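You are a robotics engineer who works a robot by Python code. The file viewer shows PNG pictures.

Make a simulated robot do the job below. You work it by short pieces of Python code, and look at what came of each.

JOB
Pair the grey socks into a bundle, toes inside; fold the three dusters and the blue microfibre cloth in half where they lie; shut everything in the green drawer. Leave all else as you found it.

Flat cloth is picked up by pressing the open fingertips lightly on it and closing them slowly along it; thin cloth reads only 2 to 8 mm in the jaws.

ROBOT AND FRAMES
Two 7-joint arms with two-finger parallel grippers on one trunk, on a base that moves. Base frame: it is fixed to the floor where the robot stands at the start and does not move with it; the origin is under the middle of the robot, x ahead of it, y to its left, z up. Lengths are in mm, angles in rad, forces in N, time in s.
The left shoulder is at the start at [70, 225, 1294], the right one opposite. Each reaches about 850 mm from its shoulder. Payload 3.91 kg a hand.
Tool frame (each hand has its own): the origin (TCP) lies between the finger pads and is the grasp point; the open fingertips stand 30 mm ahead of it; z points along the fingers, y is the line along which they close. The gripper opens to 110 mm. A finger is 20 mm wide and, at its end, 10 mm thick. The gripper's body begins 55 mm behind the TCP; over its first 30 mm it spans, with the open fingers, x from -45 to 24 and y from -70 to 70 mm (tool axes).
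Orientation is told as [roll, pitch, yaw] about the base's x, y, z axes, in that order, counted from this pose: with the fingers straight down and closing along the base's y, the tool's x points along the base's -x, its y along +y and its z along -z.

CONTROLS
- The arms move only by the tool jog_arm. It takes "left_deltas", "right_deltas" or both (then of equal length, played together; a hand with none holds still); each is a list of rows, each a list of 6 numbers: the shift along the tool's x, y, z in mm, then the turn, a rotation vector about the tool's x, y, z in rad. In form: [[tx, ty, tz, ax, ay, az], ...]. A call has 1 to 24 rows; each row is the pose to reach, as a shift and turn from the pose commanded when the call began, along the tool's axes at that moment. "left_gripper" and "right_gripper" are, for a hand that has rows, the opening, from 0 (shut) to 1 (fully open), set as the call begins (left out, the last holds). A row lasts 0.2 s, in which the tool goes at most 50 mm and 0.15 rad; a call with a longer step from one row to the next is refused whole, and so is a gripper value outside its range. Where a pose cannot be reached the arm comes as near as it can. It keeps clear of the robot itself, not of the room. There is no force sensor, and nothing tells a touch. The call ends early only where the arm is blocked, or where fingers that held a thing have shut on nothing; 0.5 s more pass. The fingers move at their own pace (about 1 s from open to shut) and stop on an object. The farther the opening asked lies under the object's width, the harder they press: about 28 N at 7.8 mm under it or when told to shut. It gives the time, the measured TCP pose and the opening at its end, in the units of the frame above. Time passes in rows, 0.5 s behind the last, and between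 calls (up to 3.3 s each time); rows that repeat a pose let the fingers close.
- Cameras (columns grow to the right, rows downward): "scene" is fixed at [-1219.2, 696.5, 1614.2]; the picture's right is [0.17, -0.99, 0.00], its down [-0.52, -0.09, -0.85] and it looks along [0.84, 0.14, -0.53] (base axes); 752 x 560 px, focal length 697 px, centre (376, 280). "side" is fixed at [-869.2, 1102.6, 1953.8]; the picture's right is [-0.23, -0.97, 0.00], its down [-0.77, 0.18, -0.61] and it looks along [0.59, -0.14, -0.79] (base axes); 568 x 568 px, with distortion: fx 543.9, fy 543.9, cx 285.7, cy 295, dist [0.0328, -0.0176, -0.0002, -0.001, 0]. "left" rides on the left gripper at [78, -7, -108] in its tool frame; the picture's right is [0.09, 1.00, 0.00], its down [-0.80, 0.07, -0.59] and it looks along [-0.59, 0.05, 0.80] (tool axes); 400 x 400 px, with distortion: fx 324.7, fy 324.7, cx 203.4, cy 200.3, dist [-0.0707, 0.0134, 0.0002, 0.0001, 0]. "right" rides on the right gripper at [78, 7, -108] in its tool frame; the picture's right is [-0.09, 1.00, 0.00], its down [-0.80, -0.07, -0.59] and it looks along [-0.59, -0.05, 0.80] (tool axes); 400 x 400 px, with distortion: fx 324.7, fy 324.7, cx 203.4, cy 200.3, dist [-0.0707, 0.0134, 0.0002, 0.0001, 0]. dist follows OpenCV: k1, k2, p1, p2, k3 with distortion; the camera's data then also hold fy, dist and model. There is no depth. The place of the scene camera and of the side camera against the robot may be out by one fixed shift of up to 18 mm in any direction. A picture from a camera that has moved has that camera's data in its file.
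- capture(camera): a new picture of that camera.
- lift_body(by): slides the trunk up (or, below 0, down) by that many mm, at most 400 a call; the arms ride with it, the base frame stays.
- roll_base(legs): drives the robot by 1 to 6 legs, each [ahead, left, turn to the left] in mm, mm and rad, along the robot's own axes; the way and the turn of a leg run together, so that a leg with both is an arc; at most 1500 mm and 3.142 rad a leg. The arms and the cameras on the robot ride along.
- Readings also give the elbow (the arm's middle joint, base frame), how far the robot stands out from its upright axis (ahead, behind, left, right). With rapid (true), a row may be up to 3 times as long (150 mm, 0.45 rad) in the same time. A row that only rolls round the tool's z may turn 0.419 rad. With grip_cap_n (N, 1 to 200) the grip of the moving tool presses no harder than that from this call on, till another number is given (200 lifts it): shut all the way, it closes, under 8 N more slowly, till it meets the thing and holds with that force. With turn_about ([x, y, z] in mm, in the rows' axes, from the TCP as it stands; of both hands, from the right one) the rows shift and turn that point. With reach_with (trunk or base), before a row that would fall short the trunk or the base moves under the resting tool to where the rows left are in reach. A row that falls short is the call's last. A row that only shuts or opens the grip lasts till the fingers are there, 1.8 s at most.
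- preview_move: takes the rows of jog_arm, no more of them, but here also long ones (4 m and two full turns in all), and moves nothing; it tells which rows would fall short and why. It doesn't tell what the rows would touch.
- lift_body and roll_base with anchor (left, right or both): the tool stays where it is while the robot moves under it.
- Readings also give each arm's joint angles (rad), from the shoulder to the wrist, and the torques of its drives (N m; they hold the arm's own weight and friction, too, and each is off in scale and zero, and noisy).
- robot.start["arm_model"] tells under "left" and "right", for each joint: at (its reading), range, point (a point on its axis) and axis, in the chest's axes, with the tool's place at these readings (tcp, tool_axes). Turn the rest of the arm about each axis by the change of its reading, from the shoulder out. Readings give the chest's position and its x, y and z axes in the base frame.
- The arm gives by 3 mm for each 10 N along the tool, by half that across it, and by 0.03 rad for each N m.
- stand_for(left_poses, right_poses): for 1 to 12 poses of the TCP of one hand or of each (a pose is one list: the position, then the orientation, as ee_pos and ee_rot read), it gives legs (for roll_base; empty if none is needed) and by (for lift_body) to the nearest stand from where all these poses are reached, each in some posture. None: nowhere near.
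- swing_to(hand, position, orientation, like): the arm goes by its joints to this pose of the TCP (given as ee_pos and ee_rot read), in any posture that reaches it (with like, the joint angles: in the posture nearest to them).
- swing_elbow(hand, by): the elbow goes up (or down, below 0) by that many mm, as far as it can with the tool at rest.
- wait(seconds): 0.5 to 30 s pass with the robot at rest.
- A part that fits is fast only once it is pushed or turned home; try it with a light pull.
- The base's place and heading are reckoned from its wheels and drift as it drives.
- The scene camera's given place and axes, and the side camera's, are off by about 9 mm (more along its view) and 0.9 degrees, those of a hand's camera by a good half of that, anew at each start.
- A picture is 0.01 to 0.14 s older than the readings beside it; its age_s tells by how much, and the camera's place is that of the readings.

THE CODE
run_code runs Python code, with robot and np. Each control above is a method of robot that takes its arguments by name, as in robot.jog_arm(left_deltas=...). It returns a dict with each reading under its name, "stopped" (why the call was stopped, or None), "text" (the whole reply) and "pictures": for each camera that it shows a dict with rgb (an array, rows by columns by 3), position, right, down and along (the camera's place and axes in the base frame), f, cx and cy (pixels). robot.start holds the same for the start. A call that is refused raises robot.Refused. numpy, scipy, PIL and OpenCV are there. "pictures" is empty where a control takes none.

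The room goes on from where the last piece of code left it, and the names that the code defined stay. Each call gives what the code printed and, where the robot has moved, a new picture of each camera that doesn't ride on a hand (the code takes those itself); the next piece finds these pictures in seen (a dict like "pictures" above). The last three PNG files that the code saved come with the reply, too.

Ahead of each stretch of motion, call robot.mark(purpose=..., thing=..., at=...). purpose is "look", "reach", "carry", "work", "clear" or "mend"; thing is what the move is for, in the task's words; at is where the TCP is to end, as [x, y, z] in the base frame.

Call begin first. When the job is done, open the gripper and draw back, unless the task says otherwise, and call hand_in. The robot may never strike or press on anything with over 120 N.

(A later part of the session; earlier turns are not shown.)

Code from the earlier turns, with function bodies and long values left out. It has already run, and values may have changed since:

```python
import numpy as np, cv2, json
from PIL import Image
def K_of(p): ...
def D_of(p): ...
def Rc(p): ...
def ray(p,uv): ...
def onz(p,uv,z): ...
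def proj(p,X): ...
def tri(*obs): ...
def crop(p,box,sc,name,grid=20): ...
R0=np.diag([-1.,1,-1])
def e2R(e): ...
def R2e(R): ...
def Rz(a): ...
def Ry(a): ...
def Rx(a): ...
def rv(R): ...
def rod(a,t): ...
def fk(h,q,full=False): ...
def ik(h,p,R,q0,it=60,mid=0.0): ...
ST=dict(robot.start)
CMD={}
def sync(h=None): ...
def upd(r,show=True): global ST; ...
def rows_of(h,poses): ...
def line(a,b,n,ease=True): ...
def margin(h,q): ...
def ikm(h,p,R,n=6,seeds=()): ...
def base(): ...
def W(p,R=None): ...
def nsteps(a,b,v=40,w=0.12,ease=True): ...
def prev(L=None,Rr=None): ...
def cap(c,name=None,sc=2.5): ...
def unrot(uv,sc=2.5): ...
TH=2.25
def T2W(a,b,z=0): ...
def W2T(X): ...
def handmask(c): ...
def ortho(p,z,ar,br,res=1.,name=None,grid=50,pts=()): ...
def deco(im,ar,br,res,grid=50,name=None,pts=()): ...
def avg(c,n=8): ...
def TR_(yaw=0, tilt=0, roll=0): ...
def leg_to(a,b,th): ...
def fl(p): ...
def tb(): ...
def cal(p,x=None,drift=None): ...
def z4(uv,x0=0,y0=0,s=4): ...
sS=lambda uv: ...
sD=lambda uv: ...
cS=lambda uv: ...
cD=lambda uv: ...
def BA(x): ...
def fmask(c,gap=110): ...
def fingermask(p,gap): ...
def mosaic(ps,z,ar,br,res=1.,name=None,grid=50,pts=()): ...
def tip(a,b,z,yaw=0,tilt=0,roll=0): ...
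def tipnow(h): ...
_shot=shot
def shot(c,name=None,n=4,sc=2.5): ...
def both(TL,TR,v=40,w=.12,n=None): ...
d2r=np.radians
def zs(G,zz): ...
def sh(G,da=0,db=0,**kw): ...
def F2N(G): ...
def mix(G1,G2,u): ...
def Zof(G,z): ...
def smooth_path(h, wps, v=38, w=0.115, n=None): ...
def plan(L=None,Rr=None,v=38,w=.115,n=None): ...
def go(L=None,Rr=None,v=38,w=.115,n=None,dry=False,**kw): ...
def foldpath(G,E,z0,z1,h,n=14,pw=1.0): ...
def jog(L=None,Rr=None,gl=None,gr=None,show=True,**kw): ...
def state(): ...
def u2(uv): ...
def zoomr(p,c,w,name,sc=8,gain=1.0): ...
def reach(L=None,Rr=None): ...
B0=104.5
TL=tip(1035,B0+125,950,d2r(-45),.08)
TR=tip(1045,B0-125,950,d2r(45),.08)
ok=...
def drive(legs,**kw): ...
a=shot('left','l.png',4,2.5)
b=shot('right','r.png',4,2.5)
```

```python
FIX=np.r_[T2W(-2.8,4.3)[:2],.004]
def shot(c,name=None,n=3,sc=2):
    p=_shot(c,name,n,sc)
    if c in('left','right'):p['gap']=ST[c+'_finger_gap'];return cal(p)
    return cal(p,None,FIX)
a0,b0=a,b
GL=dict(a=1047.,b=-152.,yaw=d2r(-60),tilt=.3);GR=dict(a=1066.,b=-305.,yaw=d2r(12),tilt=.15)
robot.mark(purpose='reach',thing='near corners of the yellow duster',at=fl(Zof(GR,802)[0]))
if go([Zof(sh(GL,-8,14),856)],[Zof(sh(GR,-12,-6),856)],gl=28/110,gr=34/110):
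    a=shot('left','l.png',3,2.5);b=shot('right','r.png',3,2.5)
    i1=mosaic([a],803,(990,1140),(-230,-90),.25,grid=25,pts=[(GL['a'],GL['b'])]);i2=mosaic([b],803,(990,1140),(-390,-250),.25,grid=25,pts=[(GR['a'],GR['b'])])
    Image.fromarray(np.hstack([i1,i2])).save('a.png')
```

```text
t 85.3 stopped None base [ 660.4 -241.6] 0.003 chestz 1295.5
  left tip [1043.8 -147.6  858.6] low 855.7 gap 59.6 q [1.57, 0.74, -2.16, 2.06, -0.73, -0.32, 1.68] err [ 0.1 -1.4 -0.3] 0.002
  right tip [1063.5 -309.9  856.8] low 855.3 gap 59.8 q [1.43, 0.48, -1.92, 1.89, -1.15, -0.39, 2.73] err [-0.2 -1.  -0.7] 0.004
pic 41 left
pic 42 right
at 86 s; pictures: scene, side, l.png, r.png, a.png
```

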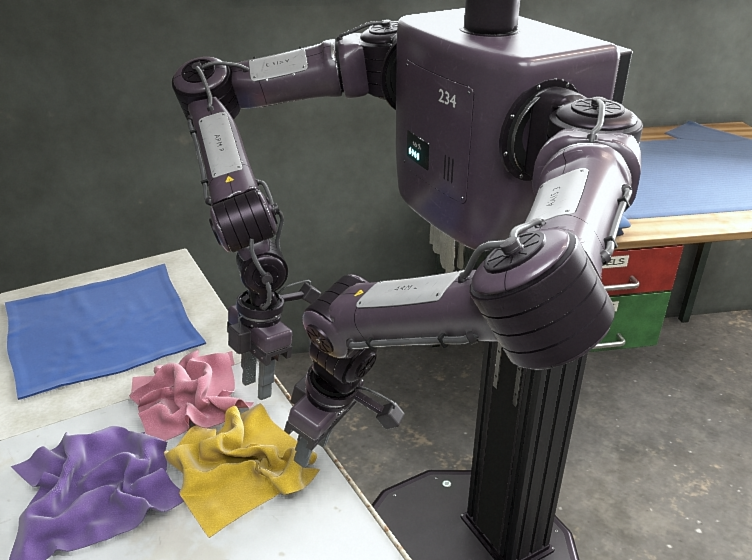

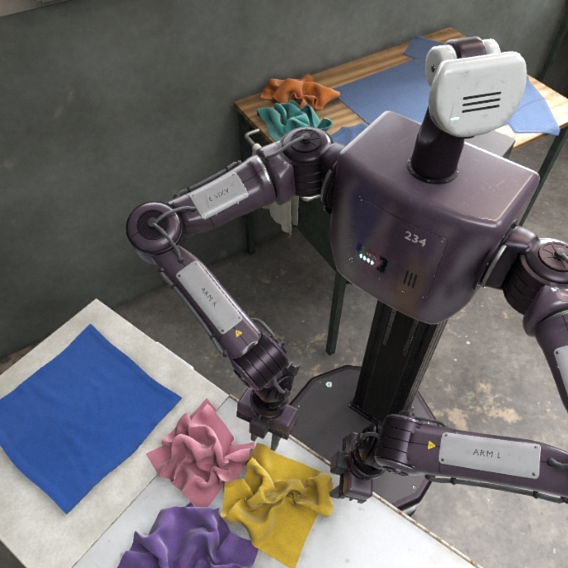

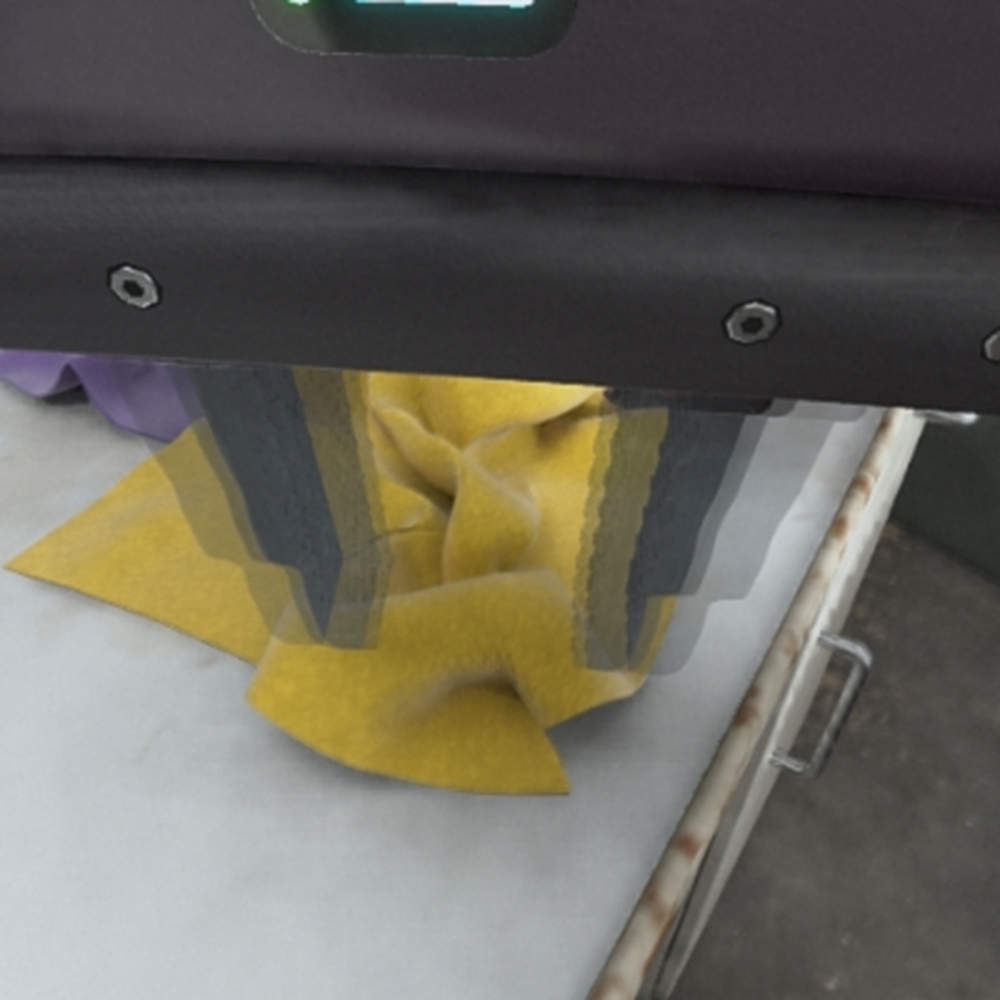

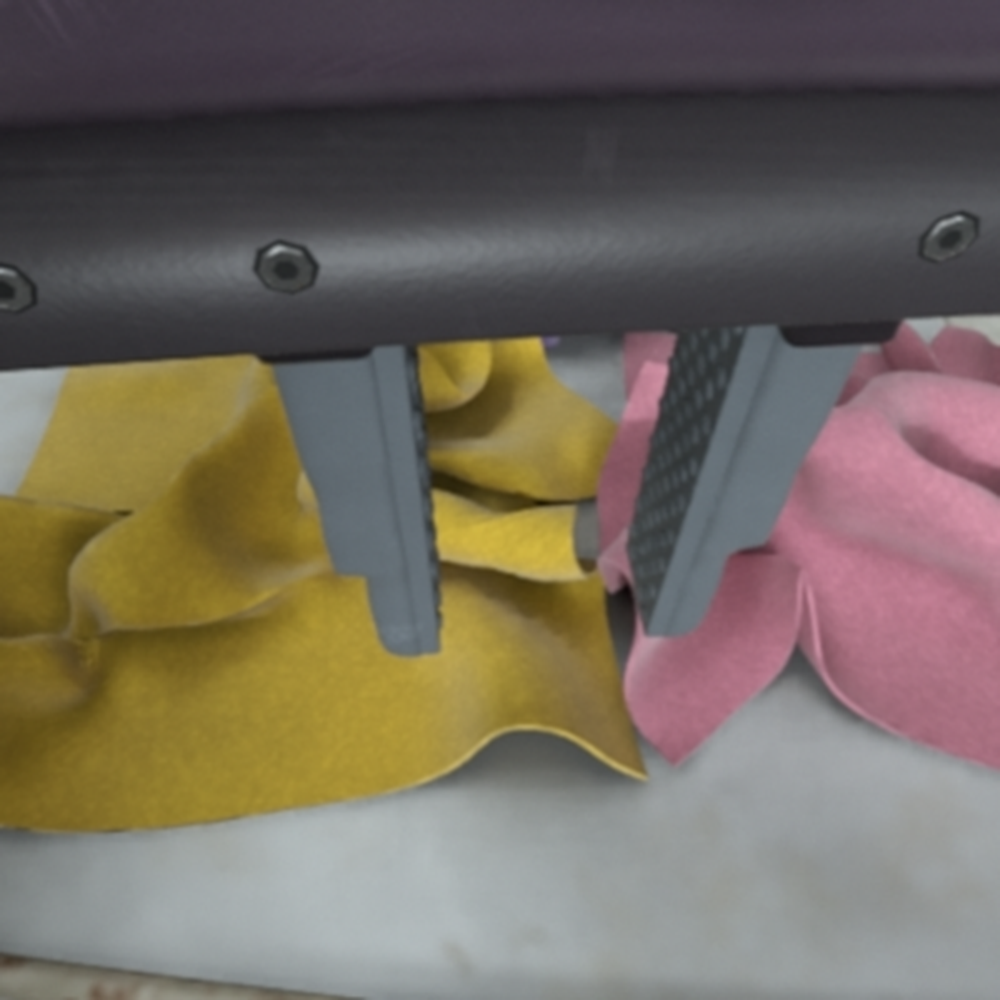

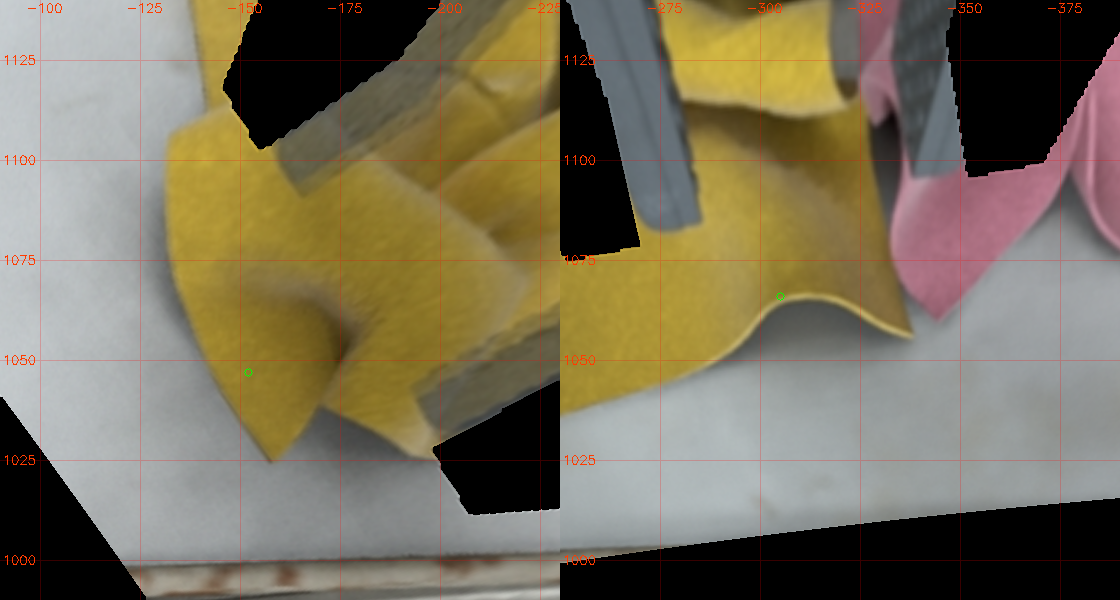

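```python
def touch(GL=None,GR=None,z=799.4,zh=822,**kw):
    A,B=plan([Zof(GL,z+zh-799),Zof(GL,z+7)] if GL else None,[Zof(GR,z+zh-799),Zof(GR,z+7)] if GR else None,v=32)
    if GL:A+=[Zof(GL,z+2.5),Zof(GL,z)]
    if GR:B+=[Zof(GR,z+2.5),Zof(GR,z)]
    t=reach(A,B)
    if 'every' not in t: print(t);return False
    jog(A,B,**kw);return True
def pinch(l=True,r=True,cap=7):
    jog([CMD['left']] if l else None,[CMD['right']] if r else None,gl=0 if l else None,gr=0 if r else None,grip_cap_n=cap)
GL=dict(a=1053.,b=-148.4,yaw=d2r(-58.5),tilt=.5);GR=dict(a=1060.,b=-305.,yaw=d2r(8),tilt=.15)
if touch(GL,GR):
    a=shot('left','l0.png',1,2)
    pinch()
    a=shot('left','l.png',1,2);b=shot('right','r.png',1,2)
```

```text
t 88.7 stopped None base [ 660.4 -241.6] 0.003 chestz 1294.9
  left tip [1057.9 -157.7  806.9] low 802.0 gap 27.8 q [1.33, 0.83, -2.16, 1.95, -0.34, -0.36, 1.35] err [ 0.2 -1.6  2.6] 0.008
  right tip [1069.9 -304.   803. ] low 801.5 gap 34.2 q [1.32, 0.43, -1.95, 1.73, -1.05, -0.44, 2.69] err [ 0.1 -0.5  2.1] 0.003
pic 43 left
t 91.3 stopped None base [ 660.4 -241.6] 0.003 chestz 1295.8
  left tip [1058.4 -158.1  806.7] low 801.8 gap 3.2 q [1.32, 0.83, -2.16, 1.94, -0.34, -0.36, 1.34] err [ 0.7 -2.1  2.4] 0.01
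  right tip [1070.2 -304.2  803.2] low 801.6 gap 3.8 q [1.32, 0.42, -1.97, 1.73, -1.04, -0.44, 2.7] err [ 0.3 -0.6  2.2] 0.004
pic 44 left
pic 45 right
at 91 s; pictures: scene, side, l0.png, l.png, r.png
```

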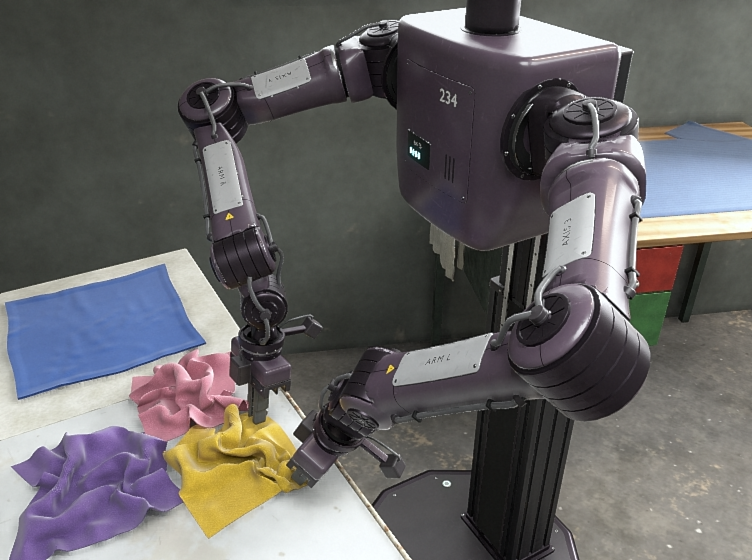

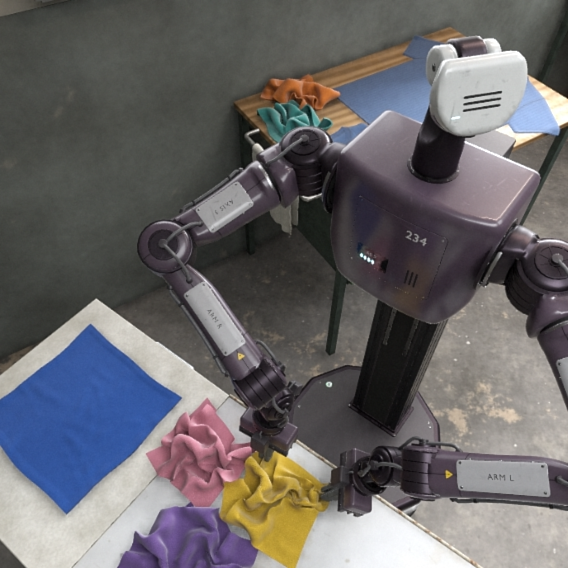

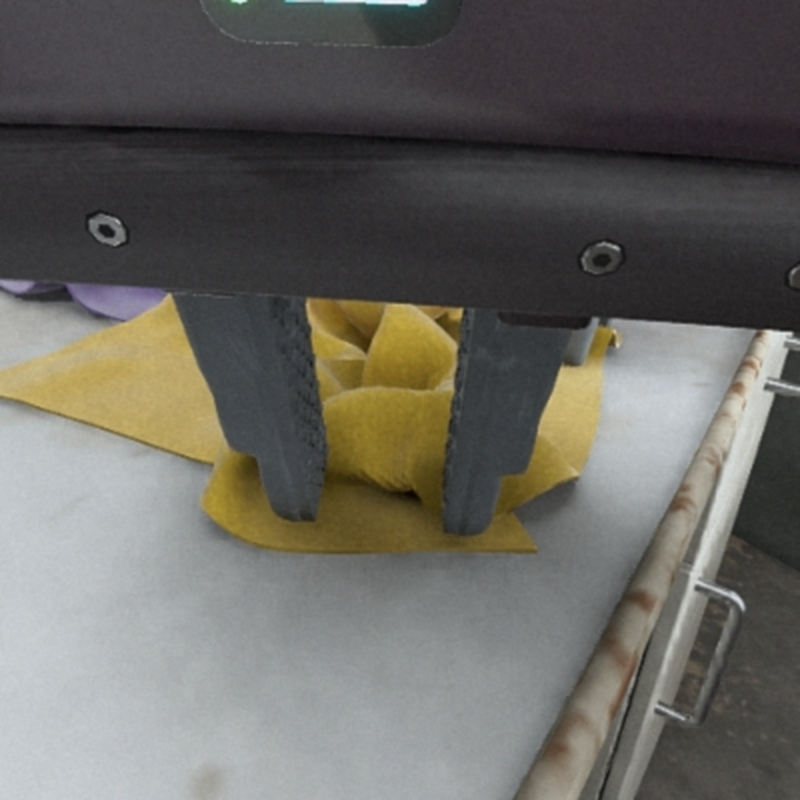

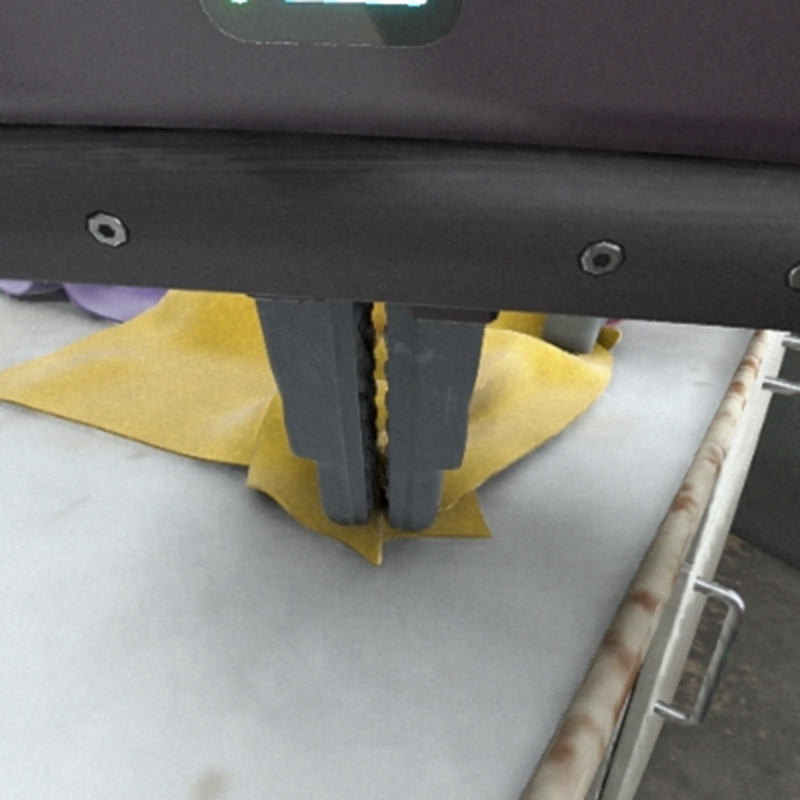

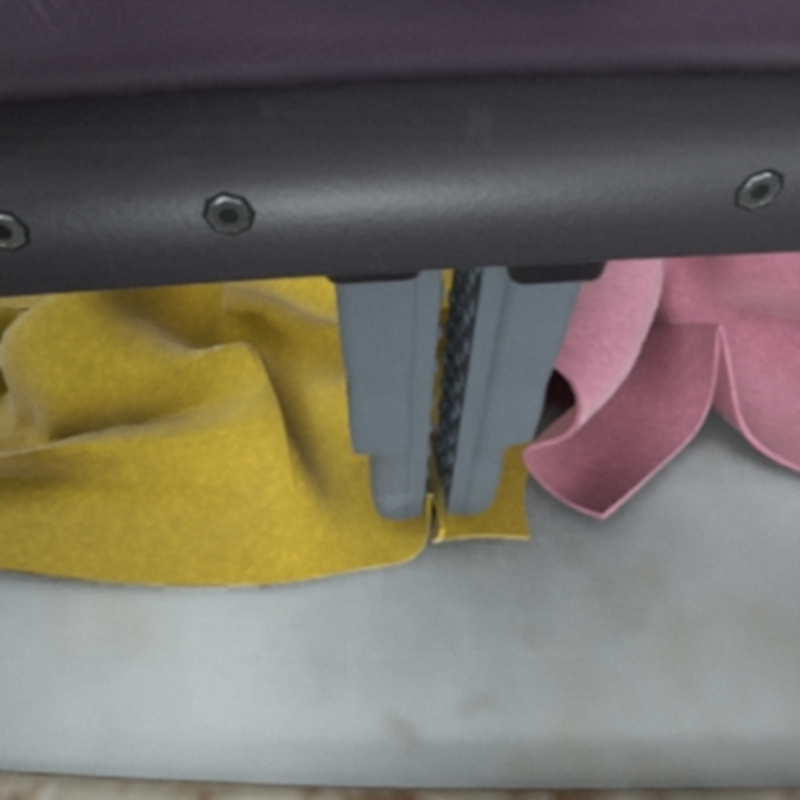

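```python
HL=dict(a=1075.,b=-40.,yaw=d2r(-75),tilt=.4);HR=dict(a=1075.,b=-240.,yaw=d2r(10),tilt=.2)
robot.mark(purpose='work',thing='lift the yellow duster to hang it out flat',at=fl(Zof(HR,1100)[0]))
if go([Zof(mix(GL,HL,.1),840),Zof(mix(GL,HL,.55),960),Zof(HL,1100)],[Zof(mix(GR,HR,.03),840),Zof(mix(GR,HR,.4),960),Zof(HR,1100)],v=28,gl=0,gr=0,grip_cap_n=200):
    a=shot('left','l.png',1,2);b=shot('right','r.png',1,2)
```

```text
t 94.3 stopped stopped in row 12 (left hand): the held thing left the tool; the commanded pose is now the measured one base [ 660.4 -241.6] 0.003 chestz 1294.6
  left tip [1074.1  -72.3 1040.9] low 1036.8 gap 0.0 q [1.98, 1.2, -1.96, 2.22, -1.06, 0.2, 1.37] err [ -4.1 -23.  -63.2] 0.064
  right tip [1081.1 -257.6 1038.6] low 1036.7 gap 2.4 q [1.79, 0.36, -1.67, 1.97, -1.44, -0.01, 3.02] err [ -3.2 -19.3 -63.3] 0.014
EXTRA {'stopped in row 12 (left hand)': 'the held thing left the tool; the commanded pose is now the measured one'}
pic 46 left
pic 47 right
at 96 s; pictures: scene, side, l.png, r.png
```

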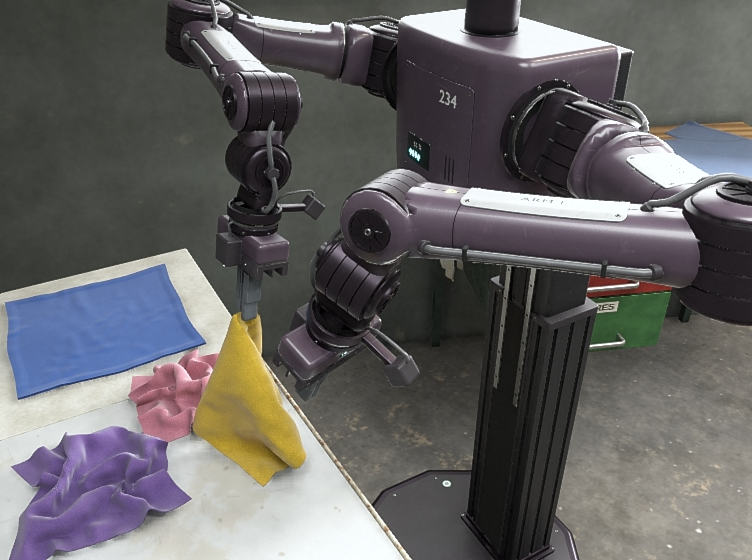

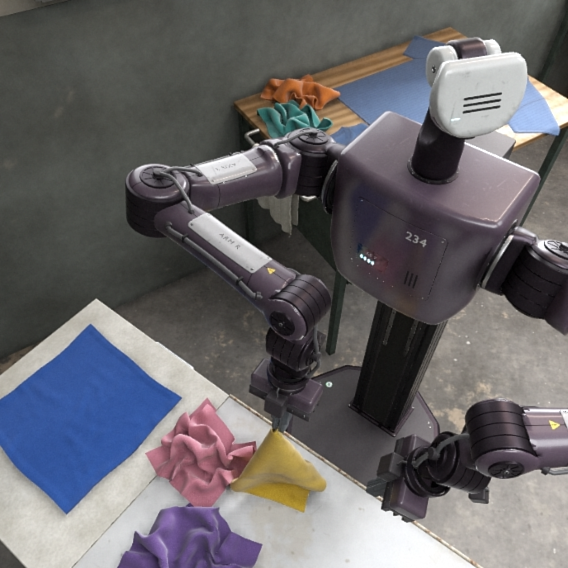

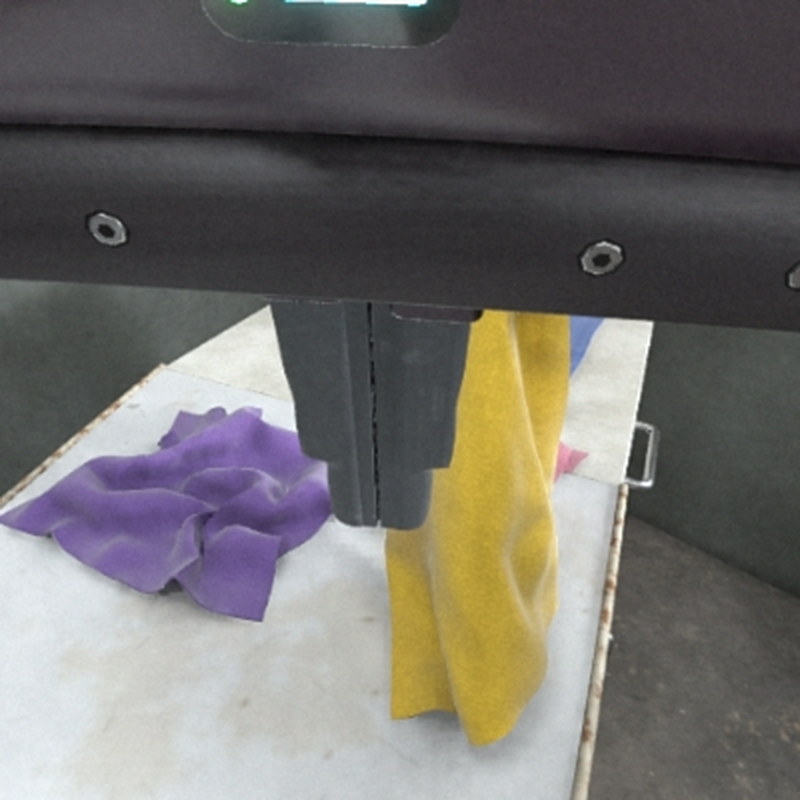

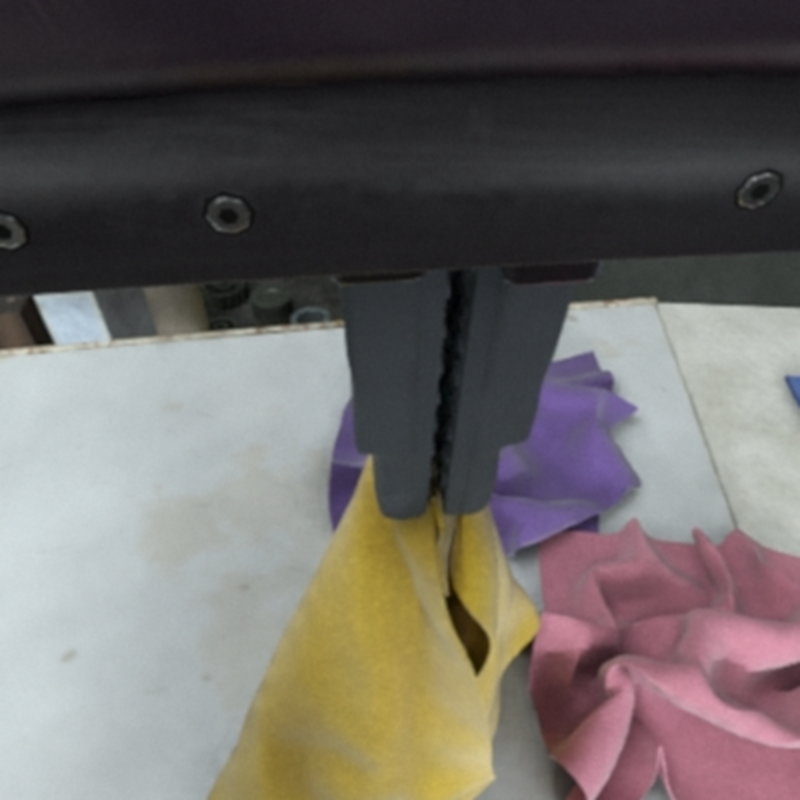

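```python
S=shot('scene',None,4);D=shot('side',None,4);a=shot('left',None,4);b=shot('right',None,4)
crop(S,(160,290,340,510),5,'a.png');crop(D,(210,410,350,530),8,'b.png')
i1=cv2.resize(a['rgb'][::-1,::-1][140:400,140:340],None,fx=4,fy=4,interpolation=cv2.INTER_CUBIC);i2=cv2.resize(b['rgb'][::-1,::-1][140:400,100:300],None,fx=4,fy=4,interpolation=cv2.INTER_CUBIC)
Image.fromarray(np.hstack([i1,i2])).save('c.png')
```

```text
pic 48 scene
pic 49 side
pic 50 left
pic 51 right
at 97 s; pictures: a.png, b.png, c.png
```

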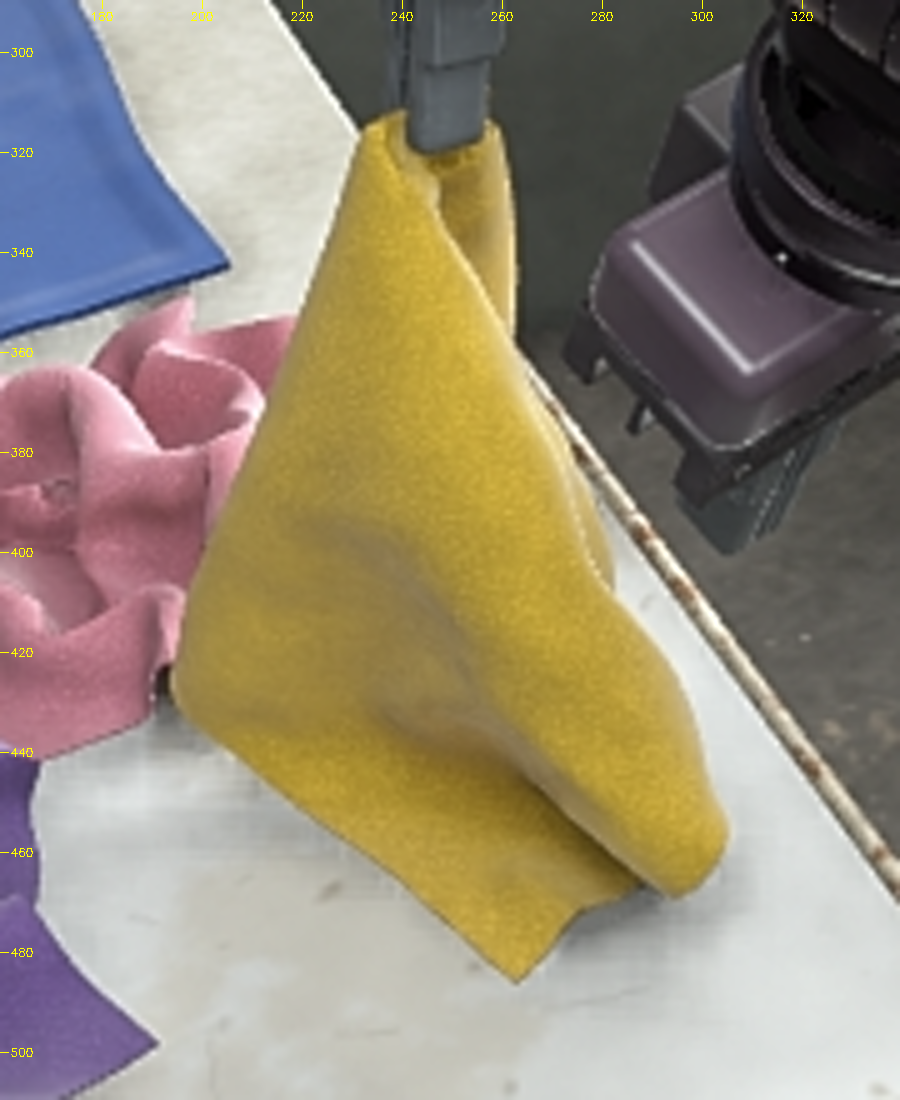

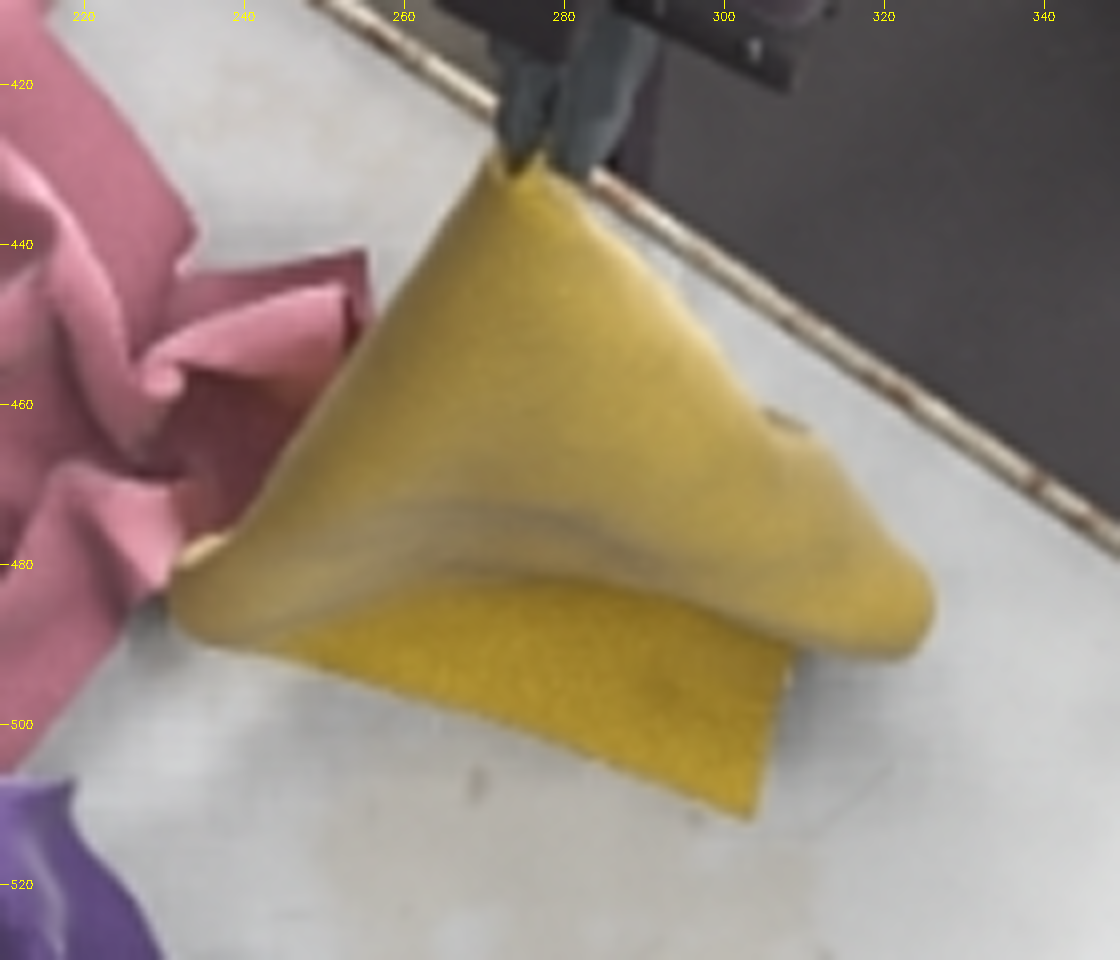

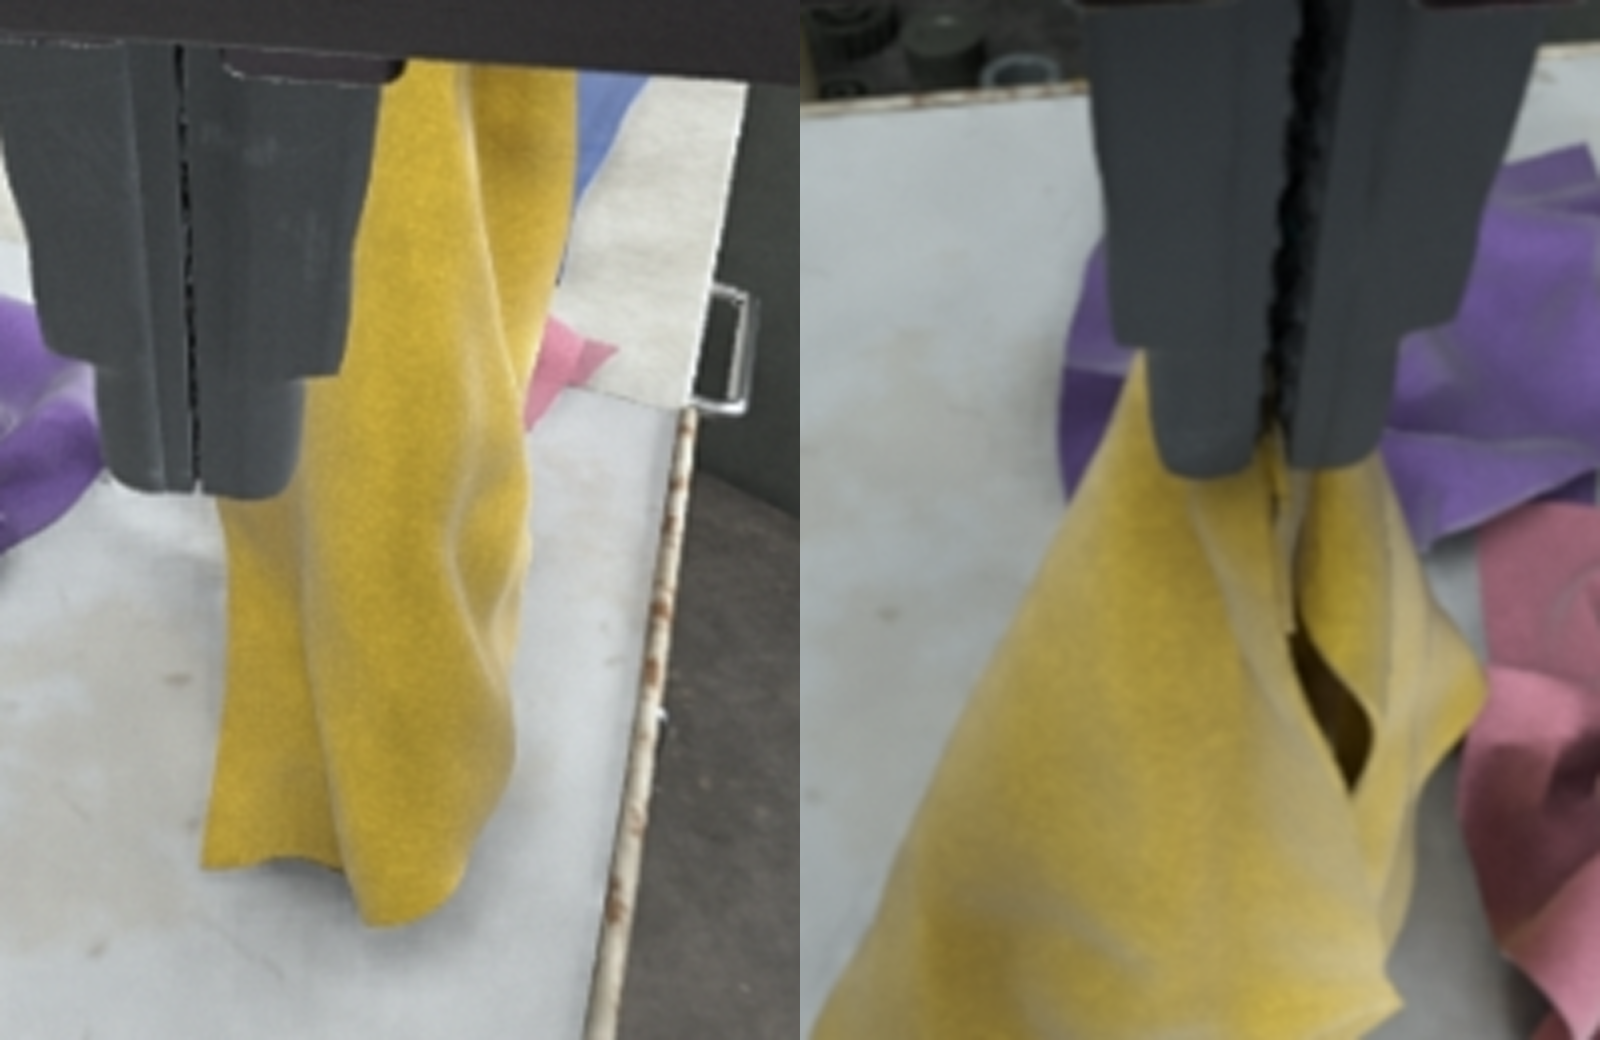

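```python
def rc(uv,x0,y0,s): return (399-((uv[0]+.5)/s-.5+x0),399-((uv[1]+.5)/s-.5+y0))
def T(*o):
    X,e=tri(*o);return W2T(X).round(0),e
fS=lambda uv:z4(uv,160,290,5);fD=lambda uv:z4(uv,210,410,8);fa=lambda uv:rc(uv,140,140,4);fb=lambda uv:rc((uv[0]-800,uv[1]),100,140,4)
print('Y1',T((S,fS((517,983))),(D,fD((751,821))),(a,fa((203,867)))))
print('left ridge',T((S,fS((700,890))),(D,fD((905,650))),(a,fa((400,922)))))
print('right ridge',T((S,fS((172,690))),(D,fD((170,600))),(b,fb((1487,690)))))
print('Y2?',T((b,fb((1403,1003))),(D,fD((775,410)))),T((b,fb((1403,1003))),(S,fS((612,580)))),T((b,fb((1403,1003))),(a,fa((515,760)))))
o,d=ray(b,fb((1403,1003)))
pts=[o+d*(z-o[2])/d[2] for z in range(800,1001,20)]
for X in pts: print(W2T(X).round(0),((proj(S,X)[0]-[160,290])*5).round(),((proj(D,X)[0]-[210,410])*8).round(),((399-proj(a,X)[0]-140)*4).round())
```

```text
Y1 (array([1110., -170.,  800.]), [0.5, 0.6, 1.0])
left ridge (array([1054., -164.,  816.]), [0.5, 2.4, 2.2])
right ridge (array([1164., -321.,  816.]), [1.8, 2.9, 2.3])
Y2? (array([1053., -250.,  890.]), [38.5, 38.5]) (array([1052., -281.,  851.]), [21.3, 21.3]) (array([1066., -292.,  764.]), [30.8, 30.8])
[1086. -299.  800.] [439. 681.] [415. 436.] [412. 596.]
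[1080. -297.  820.] [453. 633.] [434. 397.] [432. 564.]
[1074. -295.  840.] [467. 584.] [453. 356.] [454. 529.]
[1069. -292.  860.] [481. 534.] [473. 314.] [478. 492.]
[1063. -290.  880.] [495. 483.] [493. 272.] [503. 453.]
[1057. -288.  900.] [510. 431.] [514. 228.] [529. 411.]
[1051. -285.  920.] [525. 379.] [535. 183.] [558. 366.]
[1045. -283.  940.] [540. 325.] [557. 137.] [588. 317.]
[1039. -281.  960.] [555. 270.] [579.  90.] [621. 265.]
[1033. -279.  980.] [571. 215.] [602.  42.] [656. 209.]
[1028. -276. 1000.] [587. 158.] [626.  -8.] [693. 148.]
at 97 s; pictures: none, as the robot has not moved
```

```python
def lean(a,b,z,yaw,fw=0.,lf=0.):
    # fingertip centre at (a,b,z); spin about the tool's axis, then lean the fingers forward (fw) and to the left (lf)
    R=Rz(TH)@Rx(lf)@Ry(-fw)@Rz(yaw)@R0
    return (T2W(a,b,z)-30*R[:,2],R)
wR=[lean(1090,-250,1085,d2r(35),.2,.05),lean(1110,-235,1125,d2r(100),.22,.12),lean(1125,-225,1130,d2r(175),.25,.2)]
wL=[tip(1120,-40,965,d2r(-90),.8)]
robot.mark(purpose='mend',thing='yellow duster, lost corner',at=fl(wR[-1][0]))
A,B=plan(wL,wR,w=.14,n=24)
A=plan(wL,None,n=12)[0];A+=[A[-1]]*12
print(max(np.linalg.norm(rv(x_[1].T@y_[1])) for x_,y_ in zip(B[:-1],B[1:])))
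print(reach(A,B))
```

```text
0.14476028837271923
every row is in reach
at 97 s; pictures: scene, side
```

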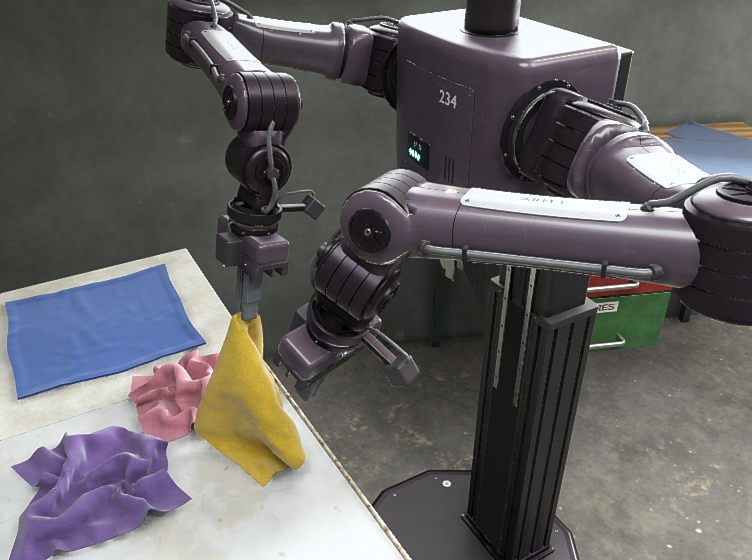

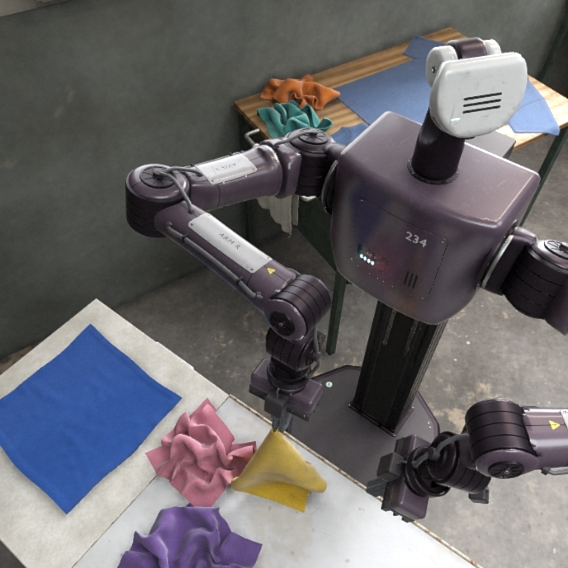

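```python
jog(A,B,gl=40/110)
S=shot('scene',None,1);D=shot('side',None,1);a=shot('left','l.png',1,2);b=shot('right','r.png',1,2)
```

```text
t 102.5 stopped None base [ 660.4 -241.6] 0.003 chestz 1293.8
  left tip [1119.6  -47.6  972.8] low 965.5 gap 40.0 q [1.71, 1.19, -2.08, 1.77, -0.7, 0.63, 0.72] err [-0.4 -0.6  0.6] 0.004
  right tip [1124.3 -225.7 1130.7] low 1127.1 gap 2.4 q [2.36, 0.32, -2.05, 1.95, -0.91, 0.35, 0.24] err [-0.7 -0.7  0.7] 0.005
pic 52 scene
pic 53 side
pic 54 left
pic 55 right
at 106 s; pictures: scene, side, l.png, r.png
```

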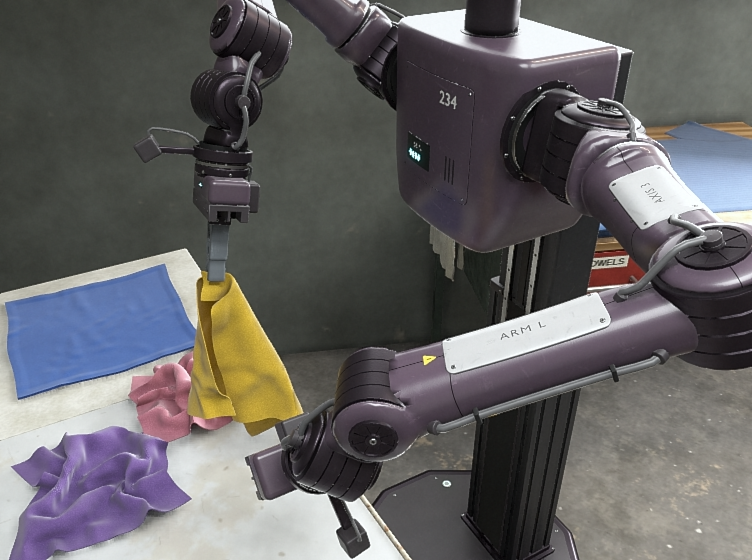

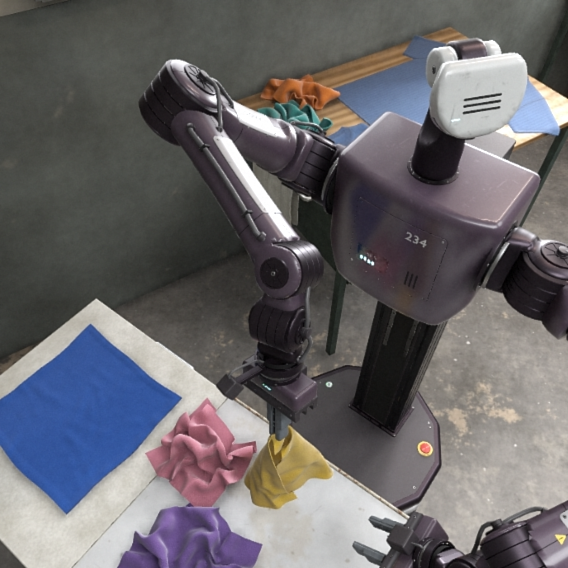

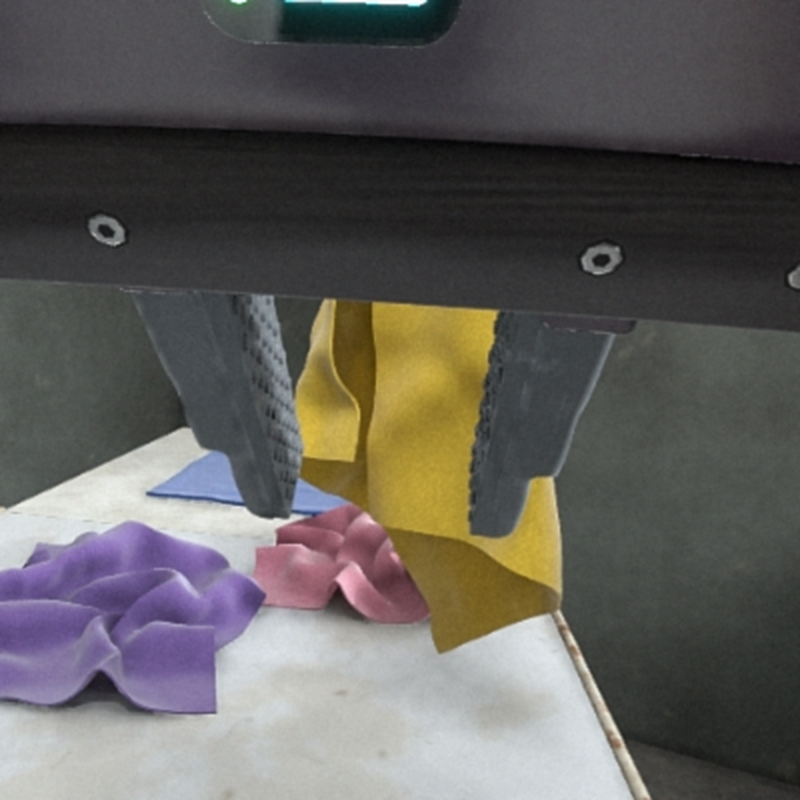

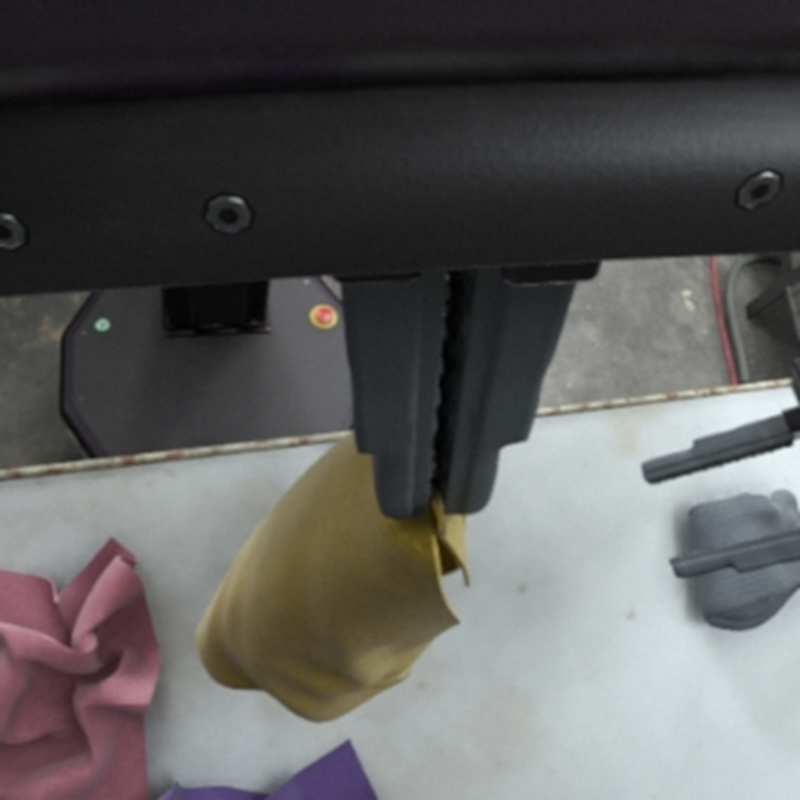

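```python
S=shot('scene',None,3);D=shot('side',None,3);a=shot('left',None,3);b=shot('right',None,3)
crop(S,(160,260,340,460),5,'a.png');crop(D,(210,410,350,530),8,'b.png')
i1=cv2.resize(a['rgb'][::-1,::-1][140:400,120:320],None,fx=4,fy=4,interpolation=cv2.INTER_CUBIC);i2=cv2.resize(b['rgb'][::-1,::-1][140:400,80:280],None,fx=4,fy=4,interpolation=cv2.INTER_CUBIC)
Image.fromarray(np.hstack([i1,i2])).save('c.png')
```

```text
pic 56 scene
pic 57 side
pic 58 left
pic 59 right
at 107 s; pictures: a.png, b.png, c.png
```

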